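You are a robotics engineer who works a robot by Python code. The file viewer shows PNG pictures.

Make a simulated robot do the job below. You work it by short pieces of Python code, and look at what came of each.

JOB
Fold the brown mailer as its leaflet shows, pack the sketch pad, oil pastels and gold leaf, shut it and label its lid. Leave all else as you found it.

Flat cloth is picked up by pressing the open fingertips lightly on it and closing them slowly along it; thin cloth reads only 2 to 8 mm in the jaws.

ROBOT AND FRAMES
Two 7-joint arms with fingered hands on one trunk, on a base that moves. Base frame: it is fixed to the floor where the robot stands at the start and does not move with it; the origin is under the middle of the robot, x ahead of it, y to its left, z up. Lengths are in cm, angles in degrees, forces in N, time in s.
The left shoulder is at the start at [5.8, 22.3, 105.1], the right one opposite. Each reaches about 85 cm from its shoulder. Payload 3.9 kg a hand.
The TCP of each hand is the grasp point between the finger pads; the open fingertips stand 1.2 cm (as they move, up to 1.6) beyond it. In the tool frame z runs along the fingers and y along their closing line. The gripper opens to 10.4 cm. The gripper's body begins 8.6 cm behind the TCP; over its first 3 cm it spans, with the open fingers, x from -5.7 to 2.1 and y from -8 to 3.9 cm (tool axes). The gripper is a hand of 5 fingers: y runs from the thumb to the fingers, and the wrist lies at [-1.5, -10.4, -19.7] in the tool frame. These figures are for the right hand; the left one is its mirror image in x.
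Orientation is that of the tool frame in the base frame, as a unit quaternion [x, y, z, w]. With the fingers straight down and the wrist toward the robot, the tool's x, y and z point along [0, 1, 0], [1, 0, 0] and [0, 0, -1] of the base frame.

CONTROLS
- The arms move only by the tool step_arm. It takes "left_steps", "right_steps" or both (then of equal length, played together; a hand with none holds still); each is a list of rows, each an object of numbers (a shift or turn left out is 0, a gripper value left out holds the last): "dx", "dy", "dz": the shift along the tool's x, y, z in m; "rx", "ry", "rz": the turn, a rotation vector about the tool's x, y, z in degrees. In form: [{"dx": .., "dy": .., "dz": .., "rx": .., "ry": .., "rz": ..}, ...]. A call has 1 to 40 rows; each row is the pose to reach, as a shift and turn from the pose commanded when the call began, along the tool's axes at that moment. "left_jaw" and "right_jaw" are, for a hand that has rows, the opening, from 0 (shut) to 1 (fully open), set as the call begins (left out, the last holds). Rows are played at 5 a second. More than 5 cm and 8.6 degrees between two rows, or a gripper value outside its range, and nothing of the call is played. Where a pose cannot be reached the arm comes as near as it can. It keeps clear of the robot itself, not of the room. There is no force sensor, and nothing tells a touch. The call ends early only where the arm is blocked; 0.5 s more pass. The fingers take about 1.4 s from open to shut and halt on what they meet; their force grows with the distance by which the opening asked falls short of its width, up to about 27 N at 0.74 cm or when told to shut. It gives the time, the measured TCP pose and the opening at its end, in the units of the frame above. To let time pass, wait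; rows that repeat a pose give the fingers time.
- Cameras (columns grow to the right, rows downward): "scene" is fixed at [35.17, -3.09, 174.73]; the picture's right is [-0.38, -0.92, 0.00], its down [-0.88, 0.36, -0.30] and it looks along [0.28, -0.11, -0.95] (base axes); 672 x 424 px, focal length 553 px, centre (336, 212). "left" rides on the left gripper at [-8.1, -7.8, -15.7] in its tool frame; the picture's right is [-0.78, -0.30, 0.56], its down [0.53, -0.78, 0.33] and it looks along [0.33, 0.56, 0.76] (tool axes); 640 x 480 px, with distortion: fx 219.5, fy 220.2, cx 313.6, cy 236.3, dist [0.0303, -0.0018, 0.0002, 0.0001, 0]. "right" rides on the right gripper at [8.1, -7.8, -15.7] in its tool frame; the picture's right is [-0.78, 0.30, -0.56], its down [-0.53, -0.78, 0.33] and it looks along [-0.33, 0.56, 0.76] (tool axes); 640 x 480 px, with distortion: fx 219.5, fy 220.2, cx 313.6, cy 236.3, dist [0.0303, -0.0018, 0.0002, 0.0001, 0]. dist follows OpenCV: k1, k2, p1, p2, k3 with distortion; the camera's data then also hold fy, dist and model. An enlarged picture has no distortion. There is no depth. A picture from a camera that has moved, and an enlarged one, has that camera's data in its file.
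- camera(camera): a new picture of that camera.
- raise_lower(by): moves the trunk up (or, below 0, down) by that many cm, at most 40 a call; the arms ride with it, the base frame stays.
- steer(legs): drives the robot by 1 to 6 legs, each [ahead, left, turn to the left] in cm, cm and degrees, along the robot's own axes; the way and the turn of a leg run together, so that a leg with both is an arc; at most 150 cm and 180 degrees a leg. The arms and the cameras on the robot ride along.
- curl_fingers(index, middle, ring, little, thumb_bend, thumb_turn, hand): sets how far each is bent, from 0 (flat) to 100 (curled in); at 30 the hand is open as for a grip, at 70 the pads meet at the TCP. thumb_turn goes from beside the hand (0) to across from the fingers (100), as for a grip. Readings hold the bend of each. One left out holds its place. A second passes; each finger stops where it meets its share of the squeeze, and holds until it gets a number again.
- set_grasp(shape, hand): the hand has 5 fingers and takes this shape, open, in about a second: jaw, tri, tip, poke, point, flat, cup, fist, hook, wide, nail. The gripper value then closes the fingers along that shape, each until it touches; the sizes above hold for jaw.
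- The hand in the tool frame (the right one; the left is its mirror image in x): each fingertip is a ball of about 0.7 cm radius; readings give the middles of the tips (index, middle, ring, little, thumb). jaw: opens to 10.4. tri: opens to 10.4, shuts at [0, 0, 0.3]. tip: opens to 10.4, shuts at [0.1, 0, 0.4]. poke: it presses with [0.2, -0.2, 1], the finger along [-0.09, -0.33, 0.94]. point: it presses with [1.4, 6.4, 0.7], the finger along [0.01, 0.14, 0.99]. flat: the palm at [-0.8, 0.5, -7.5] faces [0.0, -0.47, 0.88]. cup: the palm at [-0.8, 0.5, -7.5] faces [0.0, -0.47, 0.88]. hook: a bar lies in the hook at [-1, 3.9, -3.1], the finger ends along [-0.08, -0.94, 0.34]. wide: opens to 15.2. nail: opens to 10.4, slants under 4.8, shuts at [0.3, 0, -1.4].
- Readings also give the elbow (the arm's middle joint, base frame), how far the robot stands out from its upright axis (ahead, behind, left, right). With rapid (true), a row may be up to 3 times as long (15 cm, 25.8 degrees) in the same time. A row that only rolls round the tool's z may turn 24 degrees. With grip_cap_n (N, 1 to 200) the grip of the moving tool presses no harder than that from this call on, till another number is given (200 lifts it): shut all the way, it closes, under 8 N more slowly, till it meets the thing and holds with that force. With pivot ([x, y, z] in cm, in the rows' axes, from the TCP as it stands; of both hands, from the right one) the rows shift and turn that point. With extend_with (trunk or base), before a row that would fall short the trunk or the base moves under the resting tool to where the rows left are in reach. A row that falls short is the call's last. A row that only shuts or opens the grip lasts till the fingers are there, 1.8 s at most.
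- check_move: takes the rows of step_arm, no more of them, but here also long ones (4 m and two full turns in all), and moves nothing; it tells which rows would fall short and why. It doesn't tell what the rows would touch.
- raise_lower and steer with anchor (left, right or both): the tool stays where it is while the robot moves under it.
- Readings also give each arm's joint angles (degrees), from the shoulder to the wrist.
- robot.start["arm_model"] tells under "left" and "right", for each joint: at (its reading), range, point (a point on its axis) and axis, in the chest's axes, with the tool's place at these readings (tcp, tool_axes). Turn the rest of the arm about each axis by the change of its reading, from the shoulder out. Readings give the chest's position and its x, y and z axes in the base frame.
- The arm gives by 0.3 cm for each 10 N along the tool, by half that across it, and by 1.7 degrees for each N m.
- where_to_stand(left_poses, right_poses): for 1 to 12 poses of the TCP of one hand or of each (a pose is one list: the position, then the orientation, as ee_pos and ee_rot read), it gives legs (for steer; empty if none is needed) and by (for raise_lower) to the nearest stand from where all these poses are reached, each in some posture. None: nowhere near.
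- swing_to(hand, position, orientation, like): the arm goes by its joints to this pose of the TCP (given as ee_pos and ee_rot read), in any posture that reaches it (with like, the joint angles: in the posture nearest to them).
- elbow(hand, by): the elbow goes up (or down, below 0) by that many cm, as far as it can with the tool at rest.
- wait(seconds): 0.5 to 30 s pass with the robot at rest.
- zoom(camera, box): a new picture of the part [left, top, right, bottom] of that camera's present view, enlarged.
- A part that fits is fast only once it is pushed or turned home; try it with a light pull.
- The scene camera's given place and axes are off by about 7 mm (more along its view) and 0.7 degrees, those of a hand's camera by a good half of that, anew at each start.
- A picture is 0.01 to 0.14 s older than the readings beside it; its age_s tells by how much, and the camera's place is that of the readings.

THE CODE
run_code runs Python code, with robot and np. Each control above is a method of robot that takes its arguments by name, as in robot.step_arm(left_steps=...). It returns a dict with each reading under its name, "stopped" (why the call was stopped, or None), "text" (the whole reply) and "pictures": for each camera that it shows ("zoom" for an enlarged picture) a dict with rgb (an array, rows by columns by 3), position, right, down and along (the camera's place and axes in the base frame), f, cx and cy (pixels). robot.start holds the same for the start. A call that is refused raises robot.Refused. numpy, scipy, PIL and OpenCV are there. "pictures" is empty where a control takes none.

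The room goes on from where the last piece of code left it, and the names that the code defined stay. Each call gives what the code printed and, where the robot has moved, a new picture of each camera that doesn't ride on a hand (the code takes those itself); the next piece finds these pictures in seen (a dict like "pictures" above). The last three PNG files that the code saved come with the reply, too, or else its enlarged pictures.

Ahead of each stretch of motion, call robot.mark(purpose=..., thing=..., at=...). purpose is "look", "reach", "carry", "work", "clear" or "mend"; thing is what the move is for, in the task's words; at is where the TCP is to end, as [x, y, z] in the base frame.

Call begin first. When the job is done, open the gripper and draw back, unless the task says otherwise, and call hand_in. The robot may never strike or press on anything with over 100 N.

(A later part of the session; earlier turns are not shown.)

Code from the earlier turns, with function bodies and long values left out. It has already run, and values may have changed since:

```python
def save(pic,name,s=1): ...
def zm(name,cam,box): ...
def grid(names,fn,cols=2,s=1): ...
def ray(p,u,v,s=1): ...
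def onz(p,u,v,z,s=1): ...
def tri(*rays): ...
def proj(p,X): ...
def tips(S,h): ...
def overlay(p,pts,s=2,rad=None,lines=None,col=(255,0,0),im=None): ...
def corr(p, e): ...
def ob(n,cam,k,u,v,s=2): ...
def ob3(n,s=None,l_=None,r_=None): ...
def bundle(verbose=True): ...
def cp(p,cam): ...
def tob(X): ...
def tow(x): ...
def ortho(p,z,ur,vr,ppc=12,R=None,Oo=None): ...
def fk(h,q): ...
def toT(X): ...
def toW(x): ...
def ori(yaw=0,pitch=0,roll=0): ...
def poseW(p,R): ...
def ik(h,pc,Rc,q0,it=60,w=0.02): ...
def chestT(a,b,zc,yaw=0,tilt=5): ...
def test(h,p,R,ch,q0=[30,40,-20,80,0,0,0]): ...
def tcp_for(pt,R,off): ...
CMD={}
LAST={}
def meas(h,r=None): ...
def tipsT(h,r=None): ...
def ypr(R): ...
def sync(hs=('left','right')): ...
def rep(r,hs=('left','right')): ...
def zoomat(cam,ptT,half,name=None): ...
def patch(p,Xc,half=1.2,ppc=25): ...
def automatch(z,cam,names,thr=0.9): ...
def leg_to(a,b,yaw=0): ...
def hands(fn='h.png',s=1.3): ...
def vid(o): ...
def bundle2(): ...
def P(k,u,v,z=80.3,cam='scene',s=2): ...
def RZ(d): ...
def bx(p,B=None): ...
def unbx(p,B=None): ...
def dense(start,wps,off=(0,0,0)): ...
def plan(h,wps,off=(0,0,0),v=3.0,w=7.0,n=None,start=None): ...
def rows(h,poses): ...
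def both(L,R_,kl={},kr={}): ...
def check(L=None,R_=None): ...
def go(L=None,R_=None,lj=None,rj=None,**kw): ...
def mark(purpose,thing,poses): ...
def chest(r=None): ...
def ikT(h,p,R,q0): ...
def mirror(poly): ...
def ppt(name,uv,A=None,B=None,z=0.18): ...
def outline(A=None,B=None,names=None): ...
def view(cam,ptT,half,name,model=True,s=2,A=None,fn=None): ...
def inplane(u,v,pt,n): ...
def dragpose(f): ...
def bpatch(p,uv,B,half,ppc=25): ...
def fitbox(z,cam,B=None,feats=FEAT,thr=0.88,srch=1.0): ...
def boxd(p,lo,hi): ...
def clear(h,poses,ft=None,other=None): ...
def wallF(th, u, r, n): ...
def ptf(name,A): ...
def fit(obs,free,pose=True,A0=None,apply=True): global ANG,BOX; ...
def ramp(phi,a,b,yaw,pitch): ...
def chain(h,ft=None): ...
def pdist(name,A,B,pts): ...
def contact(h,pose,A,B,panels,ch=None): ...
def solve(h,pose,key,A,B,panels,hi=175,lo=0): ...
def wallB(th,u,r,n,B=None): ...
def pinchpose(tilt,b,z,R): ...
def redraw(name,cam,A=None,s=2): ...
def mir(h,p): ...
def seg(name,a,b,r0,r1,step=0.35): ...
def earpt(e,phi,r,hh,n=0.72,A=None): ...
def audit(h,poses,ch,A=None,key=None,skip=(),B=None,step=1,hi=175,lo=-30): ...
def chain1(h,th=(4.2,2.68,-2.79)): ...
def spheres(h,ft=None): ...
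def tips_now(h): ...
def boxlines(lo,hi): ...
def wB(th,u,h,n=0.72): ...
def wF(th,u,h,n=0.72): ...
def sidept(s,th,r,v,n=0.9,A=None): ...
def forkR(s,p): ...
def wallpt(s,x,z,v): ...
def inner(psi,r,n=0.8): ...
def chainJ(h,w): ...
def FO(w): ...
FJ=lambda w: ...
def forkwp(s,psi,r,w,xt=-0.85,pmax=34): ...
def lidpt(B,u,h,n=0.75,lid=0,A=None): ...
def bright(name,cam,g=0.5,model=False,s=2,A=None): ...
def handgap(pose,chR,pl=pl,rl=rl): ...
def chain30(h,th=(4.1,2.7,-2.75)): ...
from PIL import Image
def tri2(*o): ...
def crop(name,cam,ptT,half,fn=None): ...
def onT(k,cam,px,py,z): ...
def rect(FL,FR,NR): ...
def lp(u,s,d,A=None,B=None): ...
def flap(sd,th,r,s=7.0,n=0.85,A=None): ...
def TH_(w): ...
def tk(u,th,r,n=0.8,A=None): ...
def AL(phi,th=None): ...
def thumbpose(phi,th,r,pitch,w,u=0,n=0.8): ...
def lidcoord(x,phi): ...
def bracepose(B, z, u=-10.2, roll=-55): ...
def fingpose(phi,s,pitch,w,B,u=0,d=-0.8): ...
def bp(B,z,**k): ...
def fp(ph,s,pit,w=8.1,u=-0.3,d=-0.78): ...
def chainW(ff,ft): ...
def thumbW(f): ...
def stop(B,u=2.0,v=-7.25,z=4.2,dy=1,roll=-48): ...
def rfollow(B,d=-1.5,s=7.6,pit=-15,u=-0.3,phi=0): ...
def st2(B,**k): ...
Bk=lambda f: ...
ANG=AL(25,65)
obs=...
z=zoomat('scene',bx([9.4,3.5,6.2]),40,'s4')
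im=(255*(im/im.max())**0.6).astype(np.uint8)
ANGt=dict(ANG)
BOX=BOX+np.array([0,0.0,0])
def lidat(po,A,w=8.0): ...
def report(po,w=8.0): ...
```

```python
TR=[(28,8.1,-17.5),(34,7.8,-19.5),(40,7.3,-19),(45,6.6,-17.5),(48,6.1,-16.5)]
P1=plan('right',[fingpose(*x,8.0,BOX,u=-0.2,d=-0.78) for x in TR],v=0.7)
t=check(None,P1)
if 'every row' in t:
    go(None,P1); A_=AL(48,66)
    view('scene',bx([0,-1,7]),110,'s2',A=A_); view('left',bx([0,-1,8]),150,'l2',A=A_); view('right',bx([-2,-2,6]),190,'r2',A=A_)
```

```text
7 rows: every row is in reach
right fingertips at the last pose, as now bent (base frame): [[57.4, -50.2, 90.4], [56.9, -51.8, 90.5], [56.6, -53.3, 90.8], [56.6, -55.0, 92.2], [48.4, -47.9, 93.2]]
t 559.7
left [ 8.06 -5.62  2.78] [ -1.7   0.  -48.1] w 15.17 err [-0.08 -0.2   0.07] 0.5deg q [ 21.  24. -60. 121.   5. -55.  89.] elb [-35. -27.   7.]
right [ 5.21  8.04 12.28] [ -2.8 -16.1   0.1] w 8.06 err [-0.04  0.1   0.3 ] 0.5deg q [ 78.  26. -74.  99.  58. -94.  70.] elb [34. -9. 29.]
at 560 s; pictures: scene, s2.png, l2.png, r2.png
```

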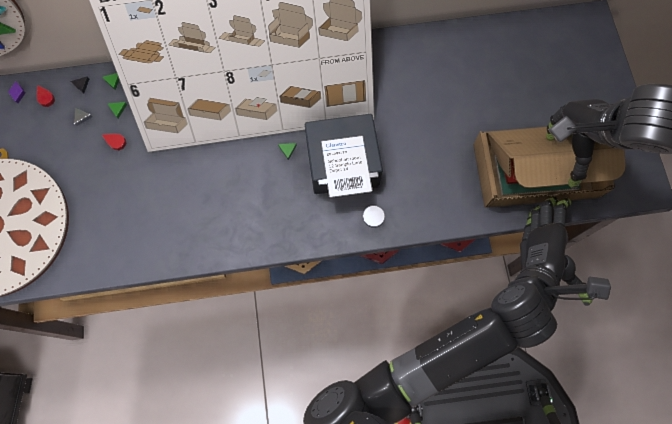

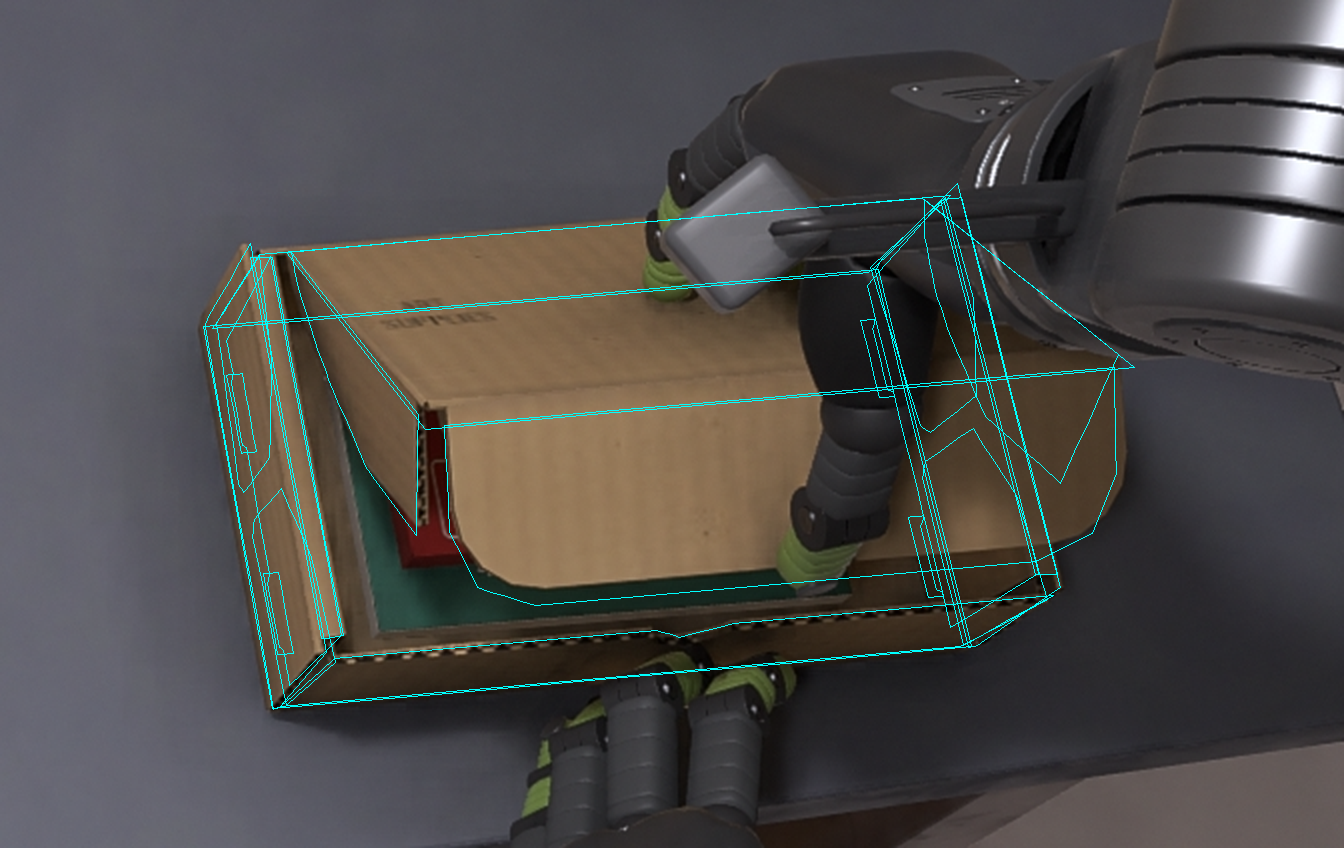

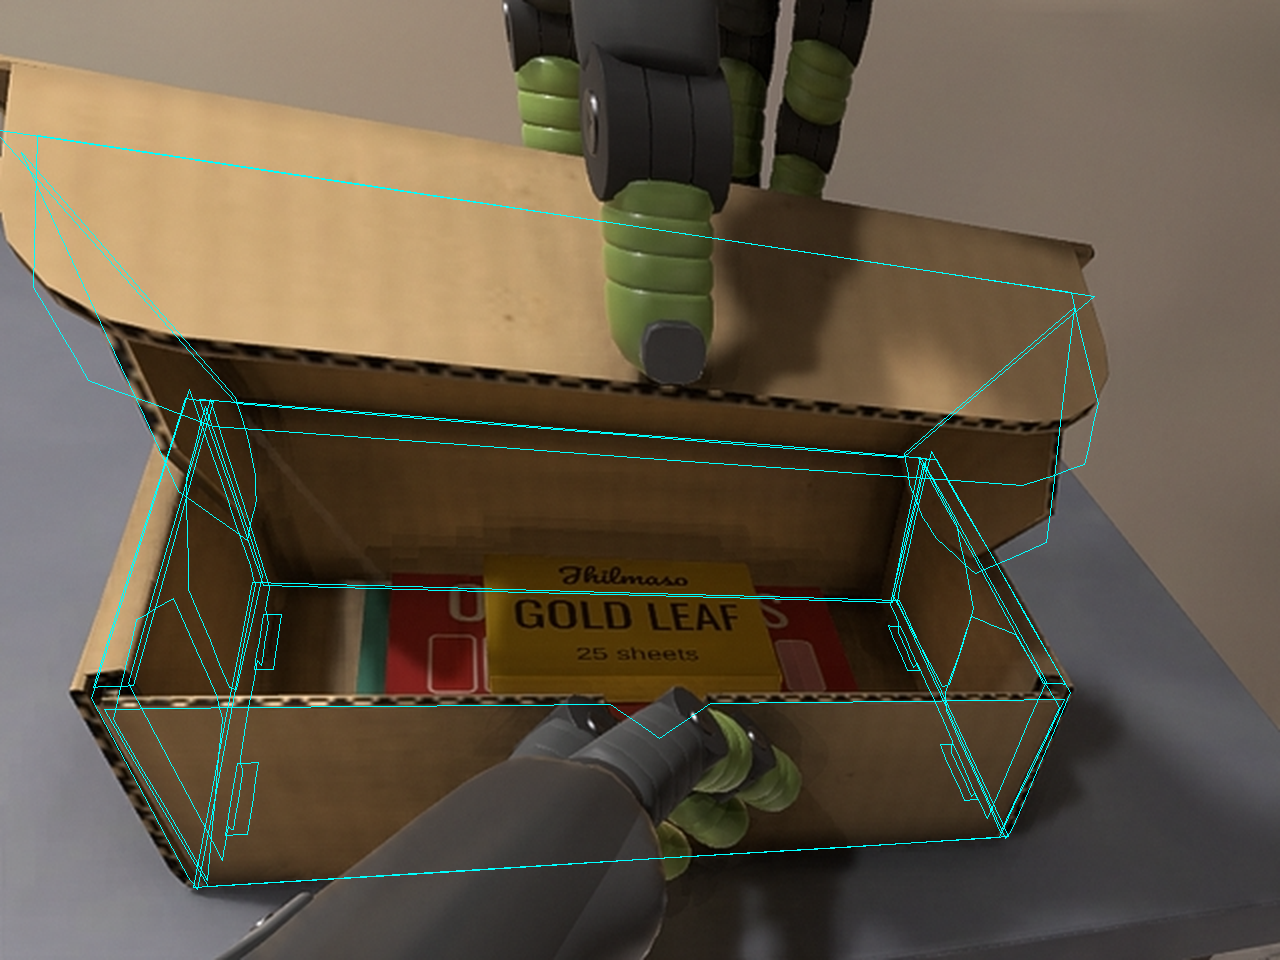

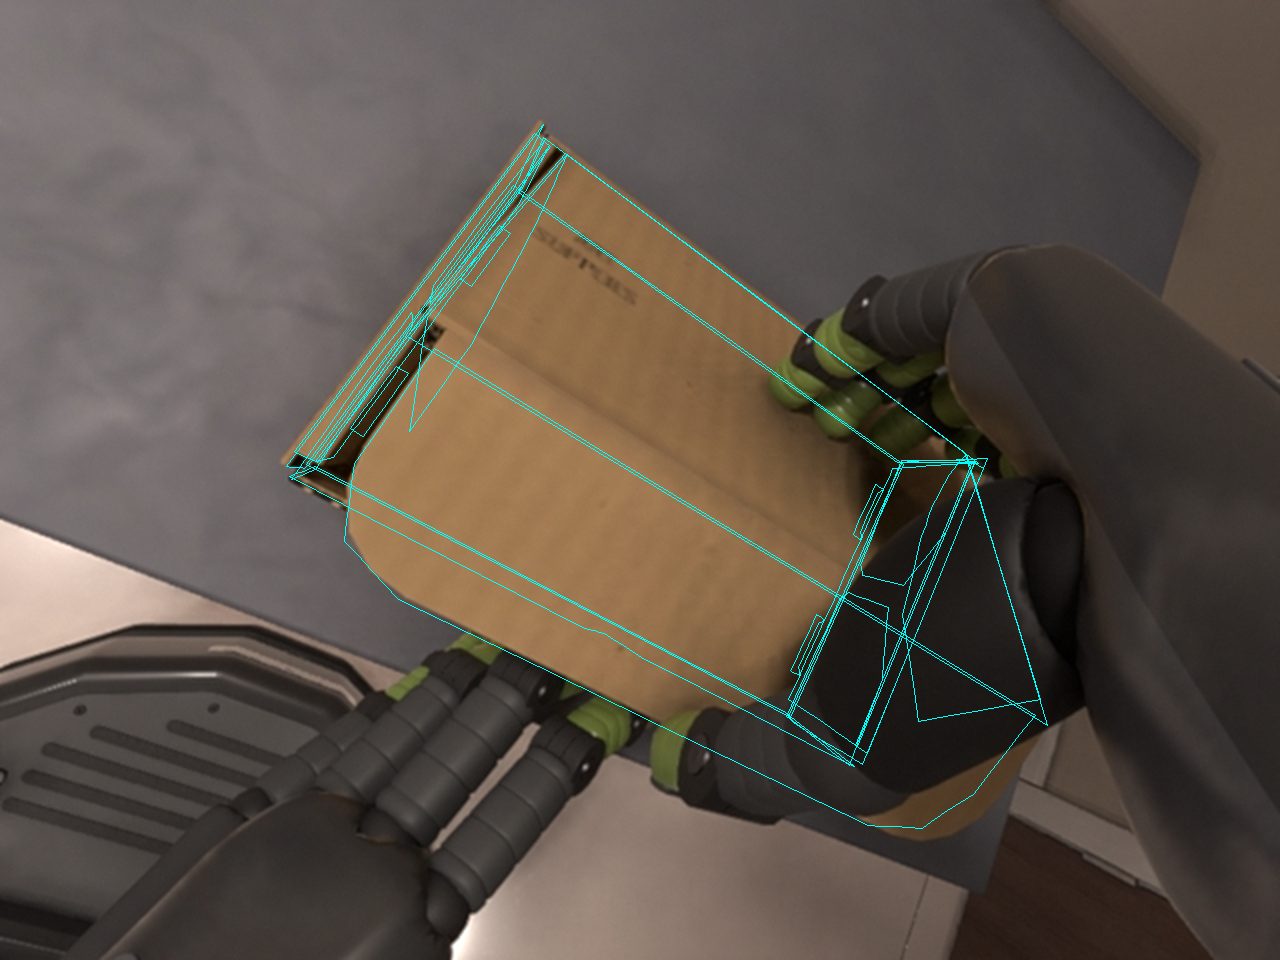

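```python
ANG=AL(44,66)
obs=[('s2','scene','floor',(-10.36,-6.08),270,708,0),('s2','scene','F',(-10.1,-11.57),331,658),('s2','scene','F',(10.1,-11.57),1047,594),('s2','scene','wL',(-13.82,21.05),422,524),('s2','scene','tuck',(-6.6,28.2),548,585),('s2','scene','lid',(-9.28,23.35),425,406),('s2','scene','B',(-10.07,11.57),258,253),
('l2','left','F',(-10.1,-11.57),102,703),('l2','left','F',(10.1,-11.57),1063,697),('l2','left','floor',(-10.36,-6.08),186,884,0),('l2','left','wR',(13.82,21.05),1053,514),('l2','left','wL',(-13.82,21.05),165,447),('l2','left','lid',(9.28,23.35),1090,254),('l2','left','tuck',(6.6,28.2),1030,430),('l2','left','tuck',(-6.6,28.2),160,343),
('r2','right','F',(-10.1,-11.57),295,478),('r2','right','oL',(-15.93,6.2),542,124),('r2','right','lid',(-9.28,23.35),436,322)]
fit(obs,['lid','tuck','F','B','wR','wL','tip','dz'],apply=False)
fit(obs,['lid','tuck','F','B','wR','wL'])
phi=ANG['lid']+ANG['B']-90; print('phi',phi)
T5=tipsT('right'); print([lidcoord(x,phi).round(2) for x in T5]); print(LAST['r']['right_fingertips'])
z=zoomat('left',bx([9.4,1.5,6.2]),36,'l4'); im=z['rgb'].astype(float); im=(255*(im/im.max())**0.55).astype(np.uint8)
Image.fromarray(im).resize((1280,960),Image.LANCZOS).save('l4.png')
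```

```text
{'lid': 42.74, 'tuck': 63.42, 'F': 86.57, 'B': 91.87, 'wR': 87.13, 'wL': 102.4, 'tip': 0.44, 'dz': 0.11} [ 5.5  10.46 -2.91] res [0.04 0.04 0.13 0.05 0.09 0.05 0.03 0.08 0.01 0.19 0.01 0.05 0.11 0.09 0.34 0.23 0.11 0.4 ]
{'lid': 41.36, 'tuck': 63.73, 'F': 86.25, 'B': 92.94, 'wR': 87.12, 'wL': 102.21} [ 5.52 10.48 -2.89] res [0.05 0.04 0.1  0.04 0.1  0.04 0.13 0.07 0.04 0.24 0.01 0.09 0.1  0.09 0.38 0.2  0.08 0.38]
phi 44.295707424121304
[array([-0.83,  6.2 , -0.71]), array([ 0.9 ,  6.13, -0.79]), array([ 2.47,  6.36, -1.08]), array([ 4.06,  6.96, -2.41]), array([-0.12, 14.6 ,  3.98])]
[[0.63, 4.75, 0.43], [-1.1, 4.85, 0.39], [-2.67, 4.79, 0.02], [-4.25, 4.92, -1.43], [-0.05, -4.87, 0.34]]
at 560 s; pictures: l4.png
```

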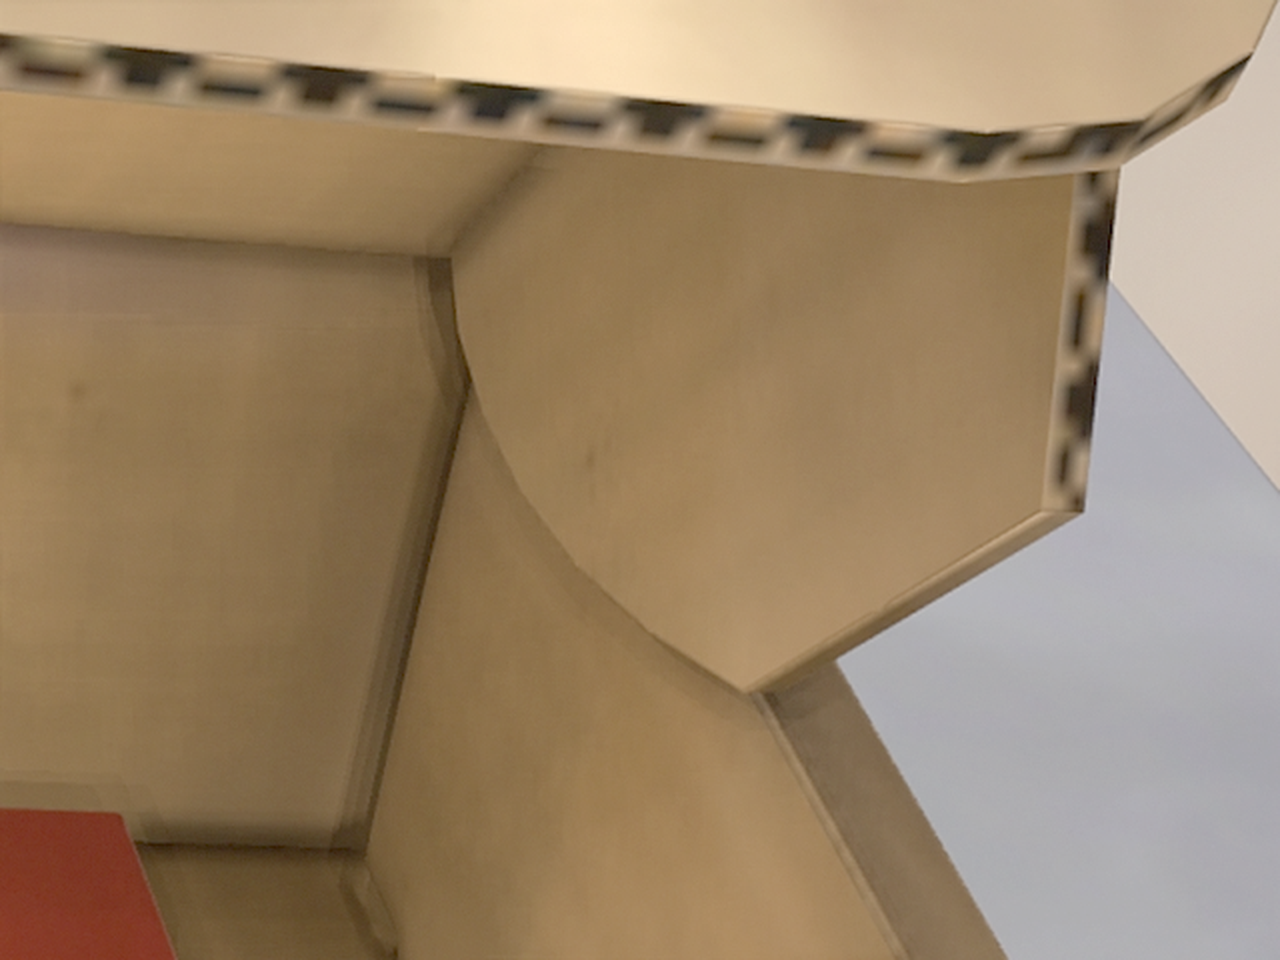

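```python
yb=BOX[2]
def twoc(phi,th,r,n=0.8,w=None,sf=None,u=-0.1,d=-0.75,dz=-0.22):
    A=AL(phi); T_=tk(u,th,r,n,A)
    if sf is None:
        L_=lidcoord(T_,phi); sf=L_[1]-np.sqrt((w+1.6)**2-(L_[2]-d)**2)
    F_=lp(u,sf,d,A); c=F_-T_; w=np.linalg.norm(c)-1.6
    pit=np.degrees(np.arctan2(c[2],np.hypot(c[0],c[1]))); R=ori(yb,pit)
    return (tcp_for((F_+T_)/2,R,[0,-0.03,0.36])+[0,-0.08,dz],R),w,sf,pit
print(CMD['right'][0],ypr(CMD['right'][1]),twoc(44.3,63.7,4.8,0.75,w=8.05)[0][0],twoc(44.3,63.7,4.8,0.75,w=8.05)[1:])
SA=[twoc(46,64,4.55,1.0,w=8.05),twoc(49,64,4.1,0.98,w=8.05),twoc(52,64,3.75,0.8,w=8.05)]
for s in SA: print(s[0][0].round(2),np.round(s[1:],2))
SB=[twoc(54,78,3.6,sf=5.25),twoc(56,91,3.4,sf=5.25),twoc(57.5,103,3.2,sf=5.25)]
for s in SB: print(s[0][0].round(2),np.round(s[1:],2))
P1=plan('right',[s[0] for s in SA],v=0.5,w=3)
t=check(None,P1+[s[0] for s in SB])
if 'every row' in t:
    mark('work','tuck flap of the brown mailer lid',[SB[-1][0]])
    go(None,P1)
    go(None,[SB[0][0]],rj=(SB[0][1]-0.05)/10.4)
    A_=AL(54,78)
    view('scene',bx([0,-1,7]),110,'s2',A=A_); view('left',bx([0,-1,8]),150,'l2',A=A_); view('right',bx([-2,-2,6]),190,'r2',A=A_)
```

```text
[ 5.25  7.94 11.98] [ -2.89 -16.5   -0.  ] [ 5.29  7.95 12.05] (np.float64(8.049999999999986), np.float64(6.18267913715848), np.float64(-16.41163614390577))
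[ 5.29  7.87 11.92] [  8.05   6.11 -16.87]
[ 5.29  7.92 11.42] [  8.05   5.7  -16.48]
[ 5.3   7.99 10.84] [  8.05   5.28 -15.  ]
[ 5.3   8.03 10.16] [ 7.46  5.25 -9.07]
[5.3  8.16 9.63] [ 6.8   5.25 -4.27]
[5.31 8.36 9.29] [ 6.15  5.25 -1.02]
7 rows: every row is in reach
right fingertips at the last pose, as now bent (base frame): [[58.0, -50.4, 88.9], [57.6, -52.0, 88.9], [57.2, -53.5, 89.3], [56.8, -55.1, 90.8], [48.7, -48.0, 89.2]]
t 561.0
left [ 8.11 -5.61  2.75] [ -1.9  -0.1 -48.1] w 15.18 err [-0.03 -0.19  0.04] 0.4deg q [ 21.  24. -60. 121.   6. -54.  88.] elb [-35. -27.   8.]
right [ 5.22  8.14 11.08] [ -2.6 -14.5   0.1] w 7.84 err [-0.08  0.15  0.24] 0.6deg q [ 77.  26. -76. 100.  56. -92.  71.] elb [34. -9. 29.]
t 561.8
left [ 8.05 -5.56  2.73] [ -1.9  -0.1 -48.1] w 15.18 err [-0.1  -0.14  0.02] 0.4deg q [ 21.  24. -60. 121.   6. -54.  88.] elb [-35. -27.   8.]
right [ 5.28  8.05 10.46] [-3.  -9.   0.1] w 7.19 err [-0.02  0.02  0.3 ] 0.1deg q [ 76.  27. -78. 104.  49. -90.  75.] elb [ 35. -10.  28.]
at 562 s; pictures: scene, s2.png, l2.png, r2.png
```

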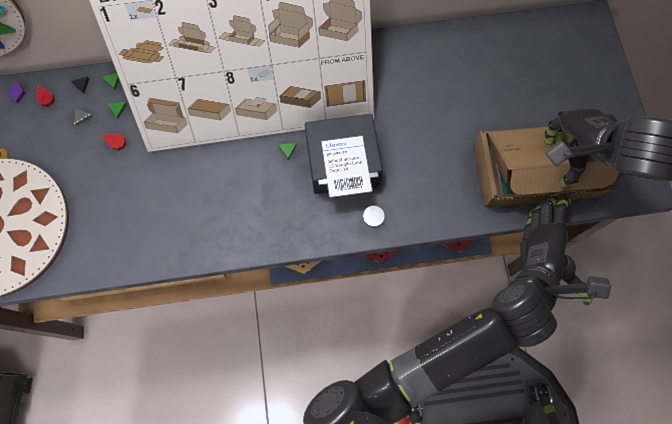

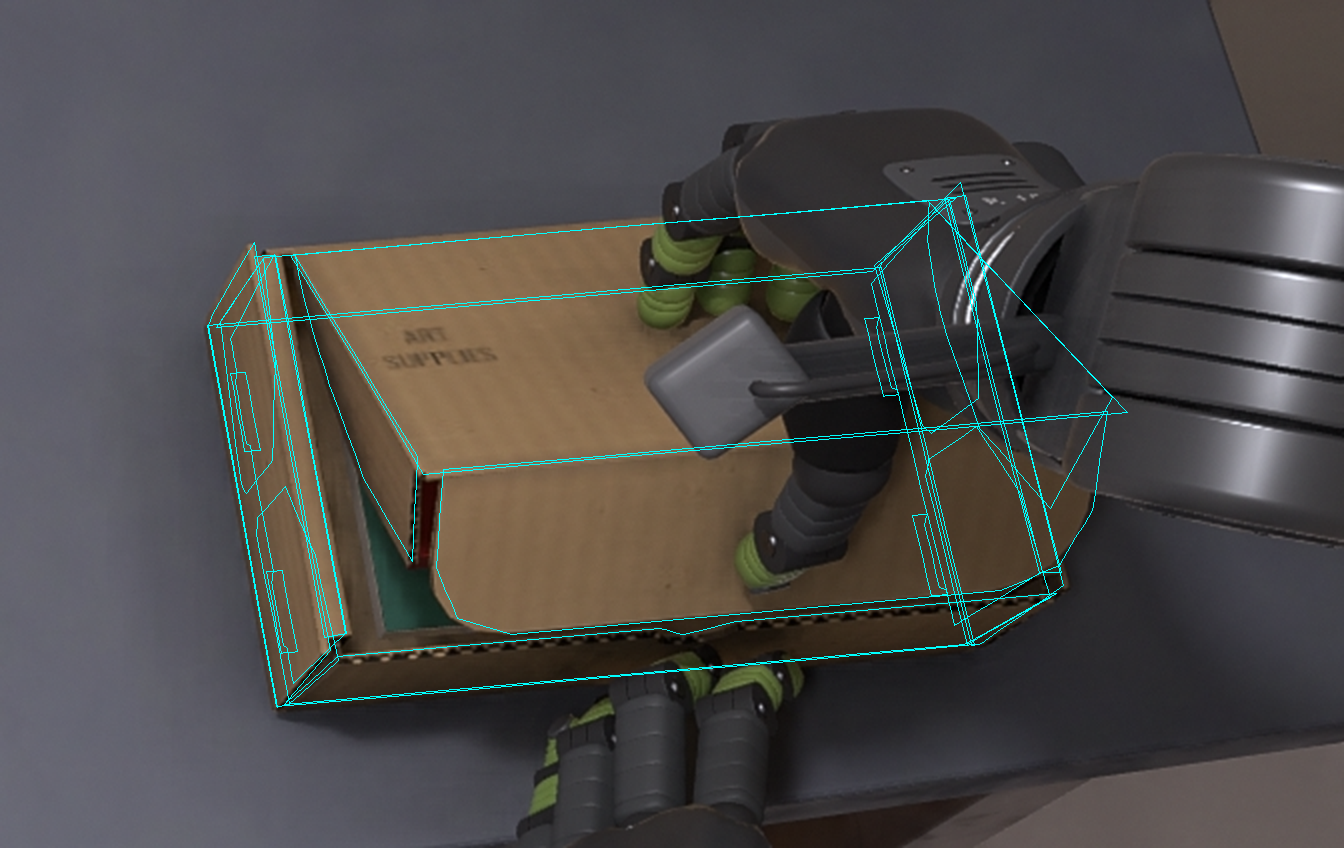

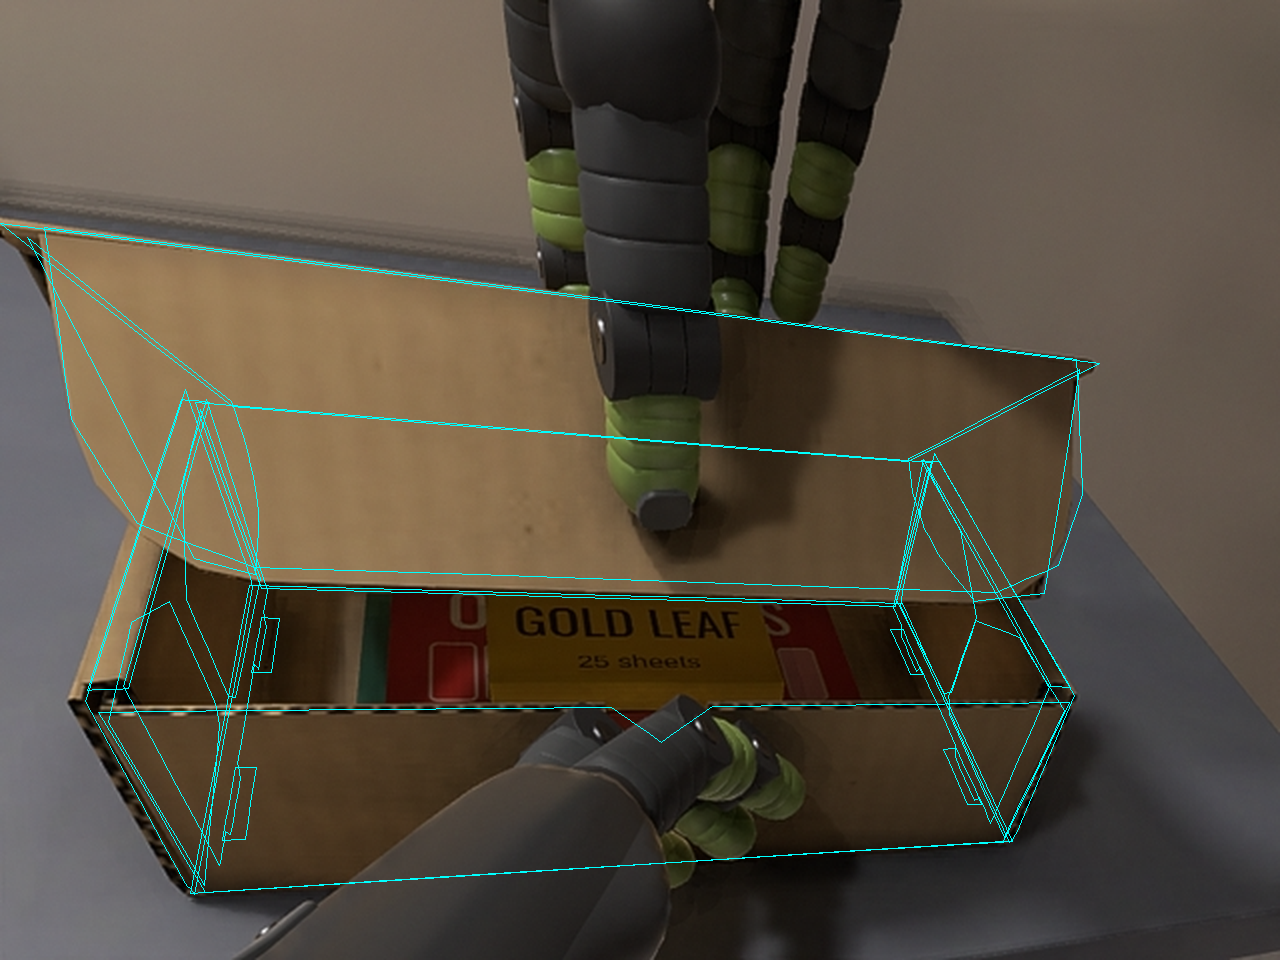

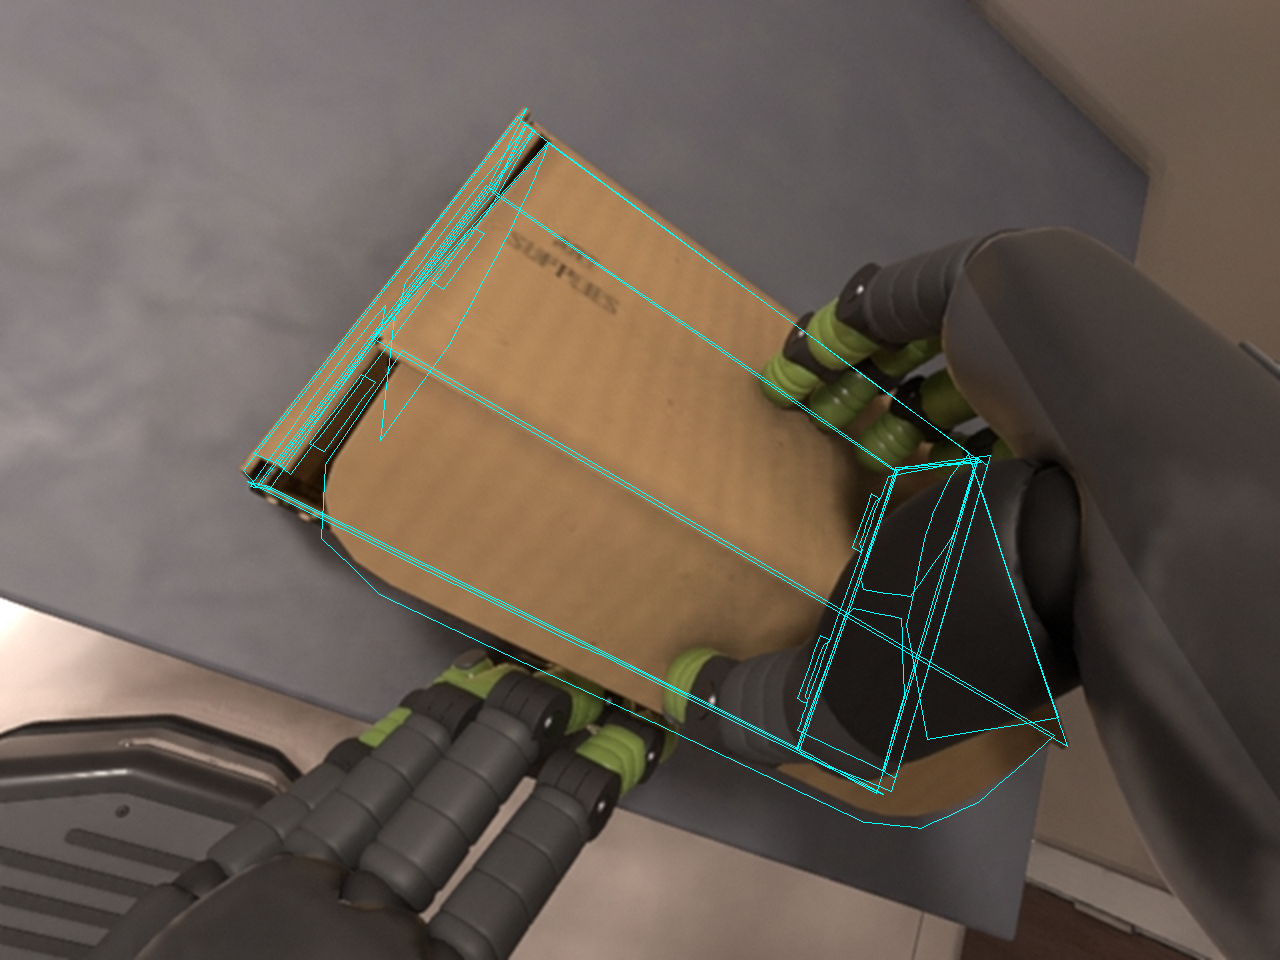

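```python
go(None,[SB[1][0]],rj=(SB[1][1]+0.02)/10.4)
go(None,[SB[2][0]],rj=(SB[2][1]+0.05)/10.4)
A_=AL(57.5,103)
view('scene',bx([0,-1,7]),110,'s2',A=A_); view('left',bx([0,-1,8]),150,'l2',A=A_); view('right',bx([-2,-2,6]),190,'r2',A=A_)
print(LAST['r']['right_fingertips'])
```

```text
t 562.6
left [ 8.03 -5.59  2.74] [ -1.9  -0.1 -48.1] w 15.18 err [-0.12 -0.17  0.03] 0.4deg q [ 21.  24. -60. 121.   6. -54.  88.] elb [-35. -27.   8.]
right [5.27 8.07 9.85] [-3.  -4.4  0.4] w 6.77 err [-0.03 -0.09  0.22] 0.4deg q [ 75.  28. -80. 108.  43. -89.  78.] elb [ 35. -10.  27.]
t 563.6
left [ 8.02 -5.61  2.75] [ -1.9  -0.1 -48.1] w 15.18 err [-0.13 -0.19  0.04] 0.4deg q [ 21.  24. -60. 121.   6. -54.  88.] elb [-35. -27.   8.]
right [5.34 8.36 9.53] [-2.8 -1.3  0.1] w 6.34 err [ 0.03 -0.    0.24] 0.4deg q [ 74.  29. -81. 109.  40. -89.  79.] elb [ 35. -10.  27.]
[[0.49, 3.7, 0.39], [-1.11, 3.93, 0.4], [-2.7, 3.38, 0.0], [-4.17, 3.6, -1.22], [0.07, -3.84, 0.28]]
at 564 s; pictures: scene, s2.png, l2.png, r2.png
```

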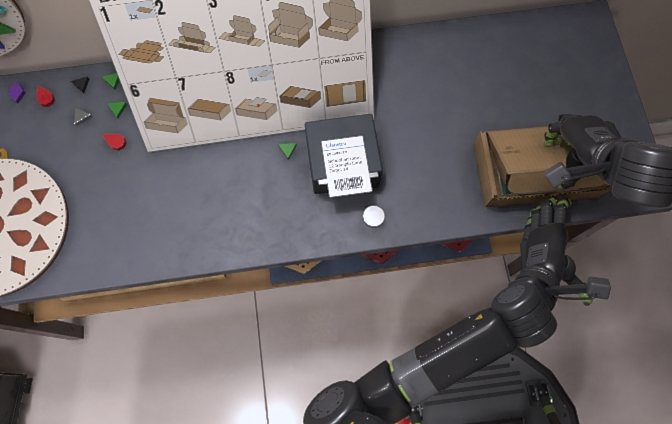

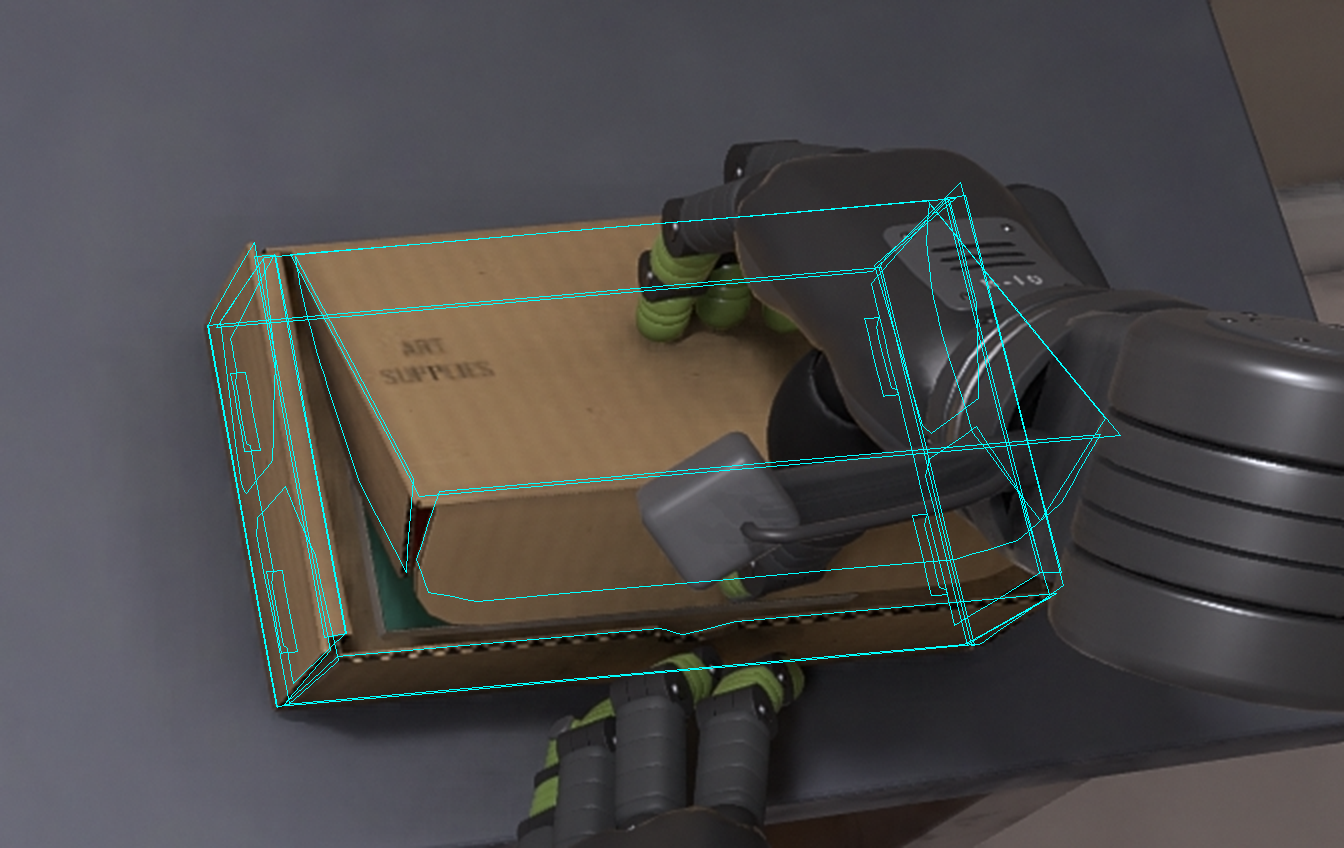

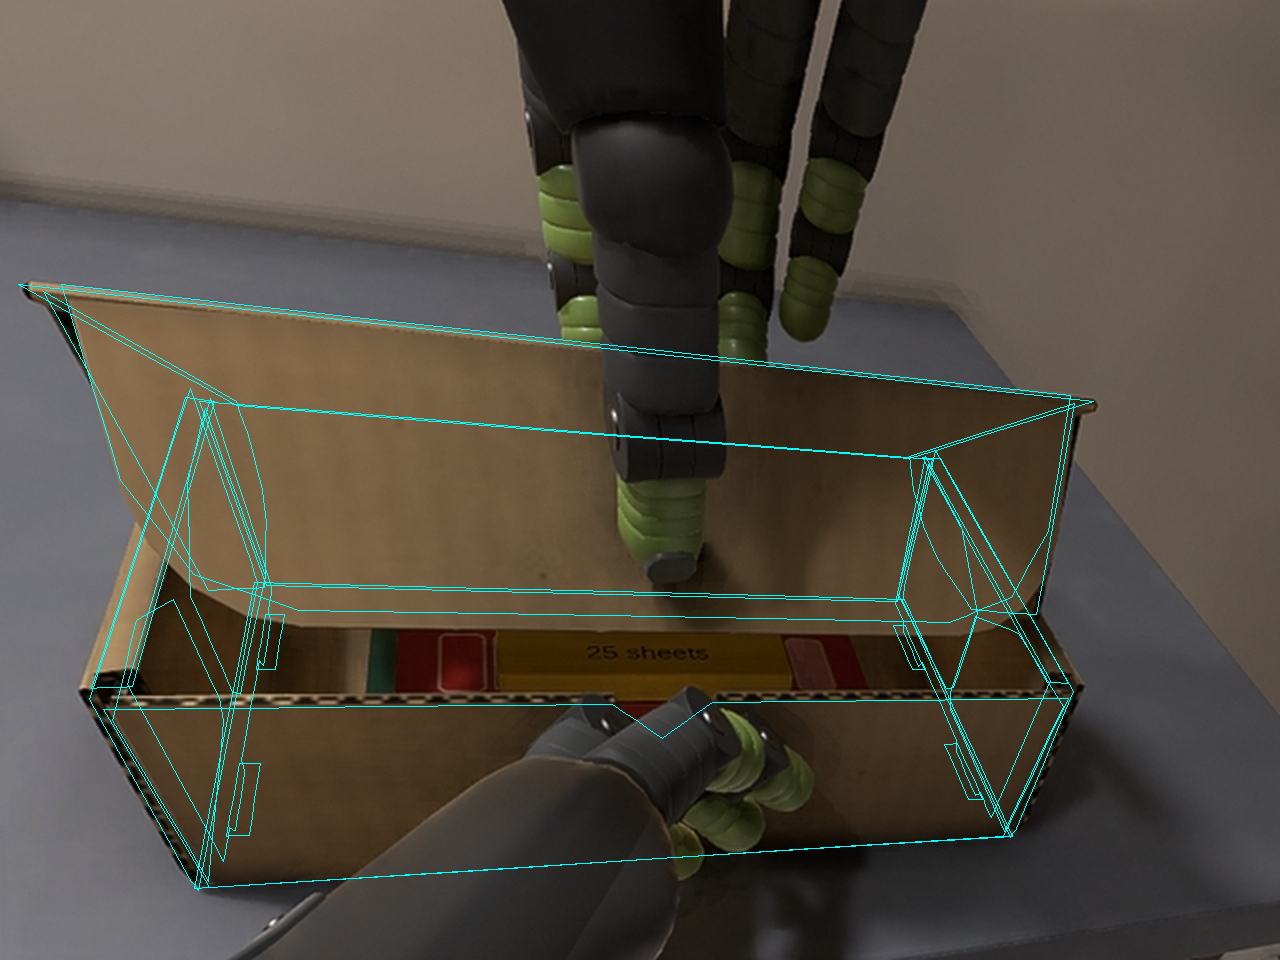

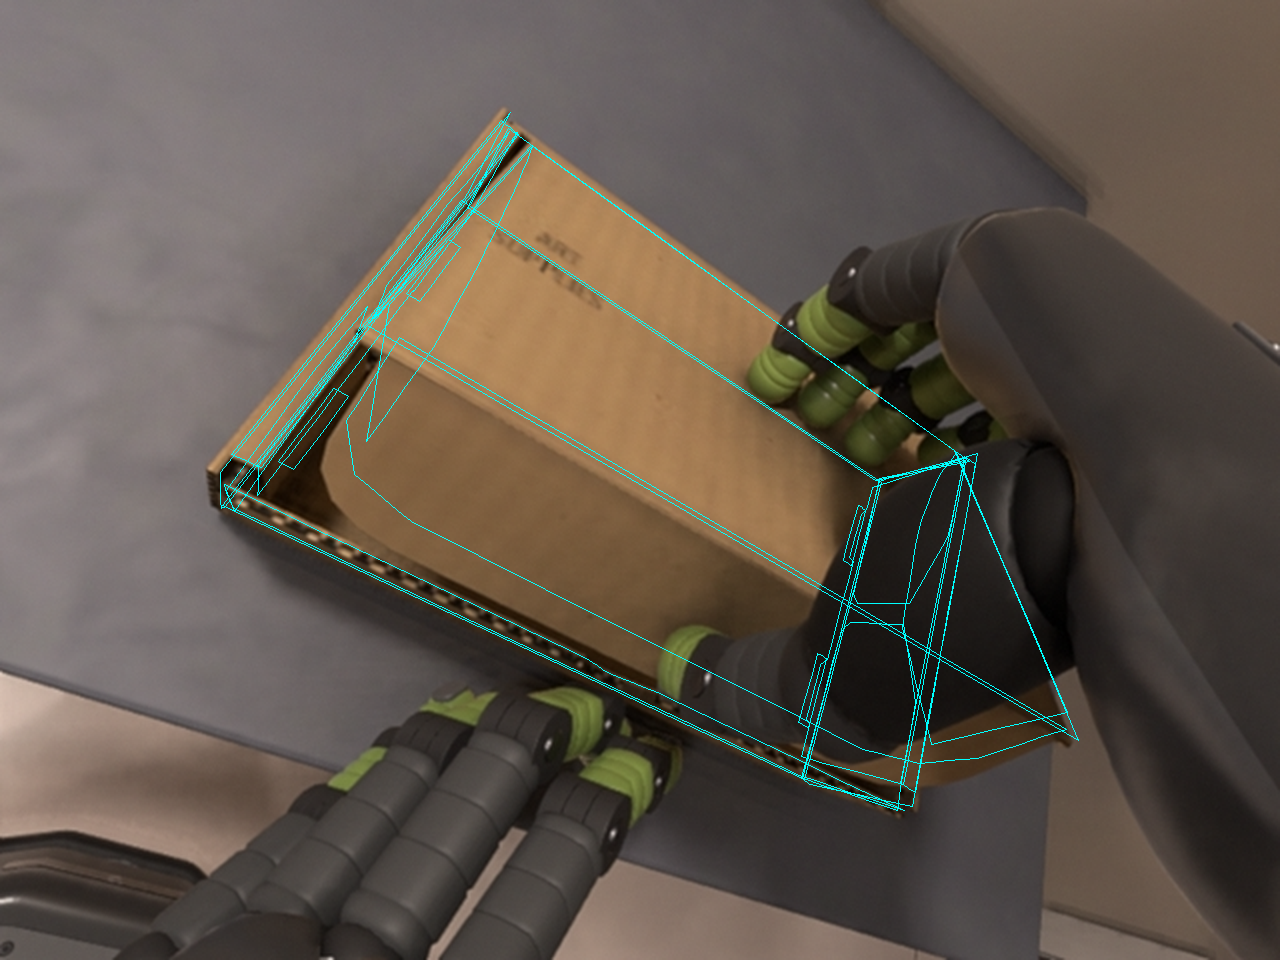

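```python
ANG=AL(58,95)
obs=[('s2','scene','floor',(-10.36,-6.08),275,707,0),('s2','scene','F',(-10.1,-11.57),337,657),('s2','scene','F',(10.1,-11.57),1055,592),('s2','scene','wL',(-13.82,21.05),404,577),('s2','scene','tuck',(-6.6,28.2),490,624),('s2','scene','lid',(-9.28,23.35),414,500),('s2','scene','B',(-10.07,11.57),262,251),
('l2','left','F',(-10.1,-11.57),110,701),('l2','left','F',(10.1,-11.57),1074,694),('l2','left','floor',(-10.36,-6.08),194,884,0),('l2','left','lid',(9.28,23.35),1092,409),('l2','left','lid',(-9.28,23.35),30,295),('l2','left','tuck',(6.6,28.2),968,635),('l2','left','tuck',(-6.6,28.2),275,625),
('r2','right','F',(-10.1,-11.57),228,497),('r2','right','F',(10.1,-11.57),905,812),('r2','right','oL',(-15.93,6.2),505,110),('r2','right','lid',(-9.28,23.35),362,334),('r2','right','tuck',(-6.6,28.2),385,550)]
fit(obs,['lid','tuck','F','B','wL'])
phi=ANG['lid']+ANG['B']-90; print('phi',phi)
T5=tipsT('right'); print([lidcoord(x,phi).round(2) for x in T5],unbx(T5[4]))
for ph in (phi,62,65,68,72): print(round(ph),unbx(ppt('tuck',[(0,28.2)],AL(ph),z=0)[0]).round(2))
print('wall inner top',unbx(ppt('F',[(3,-11.57)])[0]),'outer',unbx(ppt('F',[(3,-11.57)],z=0)[0]))
view('right',bx([-6,-5.5,6]),90,'r3'); view('scene',bx([-5,-5.5,6]),50,'s3')
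```

```text
{'lid': 55.46, 'tuck': 91.72, 'F': 85.49, 'B': 92.89, 'wL': 101.87} [ 5.52 10.57 -2.77] res [0.02 0.03 0.05 0.11 0.13 0.12 0.13 0.2  0.19 0.21 0.04 0.1  0.12 0.31 0.26 0.07 0.18 0.1  0.19]
phi 58.34557181976328
[array([-0.56,  5.5 , -0.64]), array([ 1.04,  5.29, -0.74]), array([ 2.63,  5.97, -0.81]), array([ 4.1 ,  6.39, -1.97]), array([-0.14, 12.06,  3.08])] [-0.14 -6.06  9.34]
58 [-0.   -6.75  7.64]
62 [-0.   -6.85  6.84]
65 [-0.   -6.9   6.17]
68 [ 0.   -6.91  5.51]
72 [-0.   -6.88  4.62]
wall inner top [ 3.   -6.45  5.6 ] outer [ 3.   -6.63  5.58]
at 564 s; pictures: r3.png, s3.png
```

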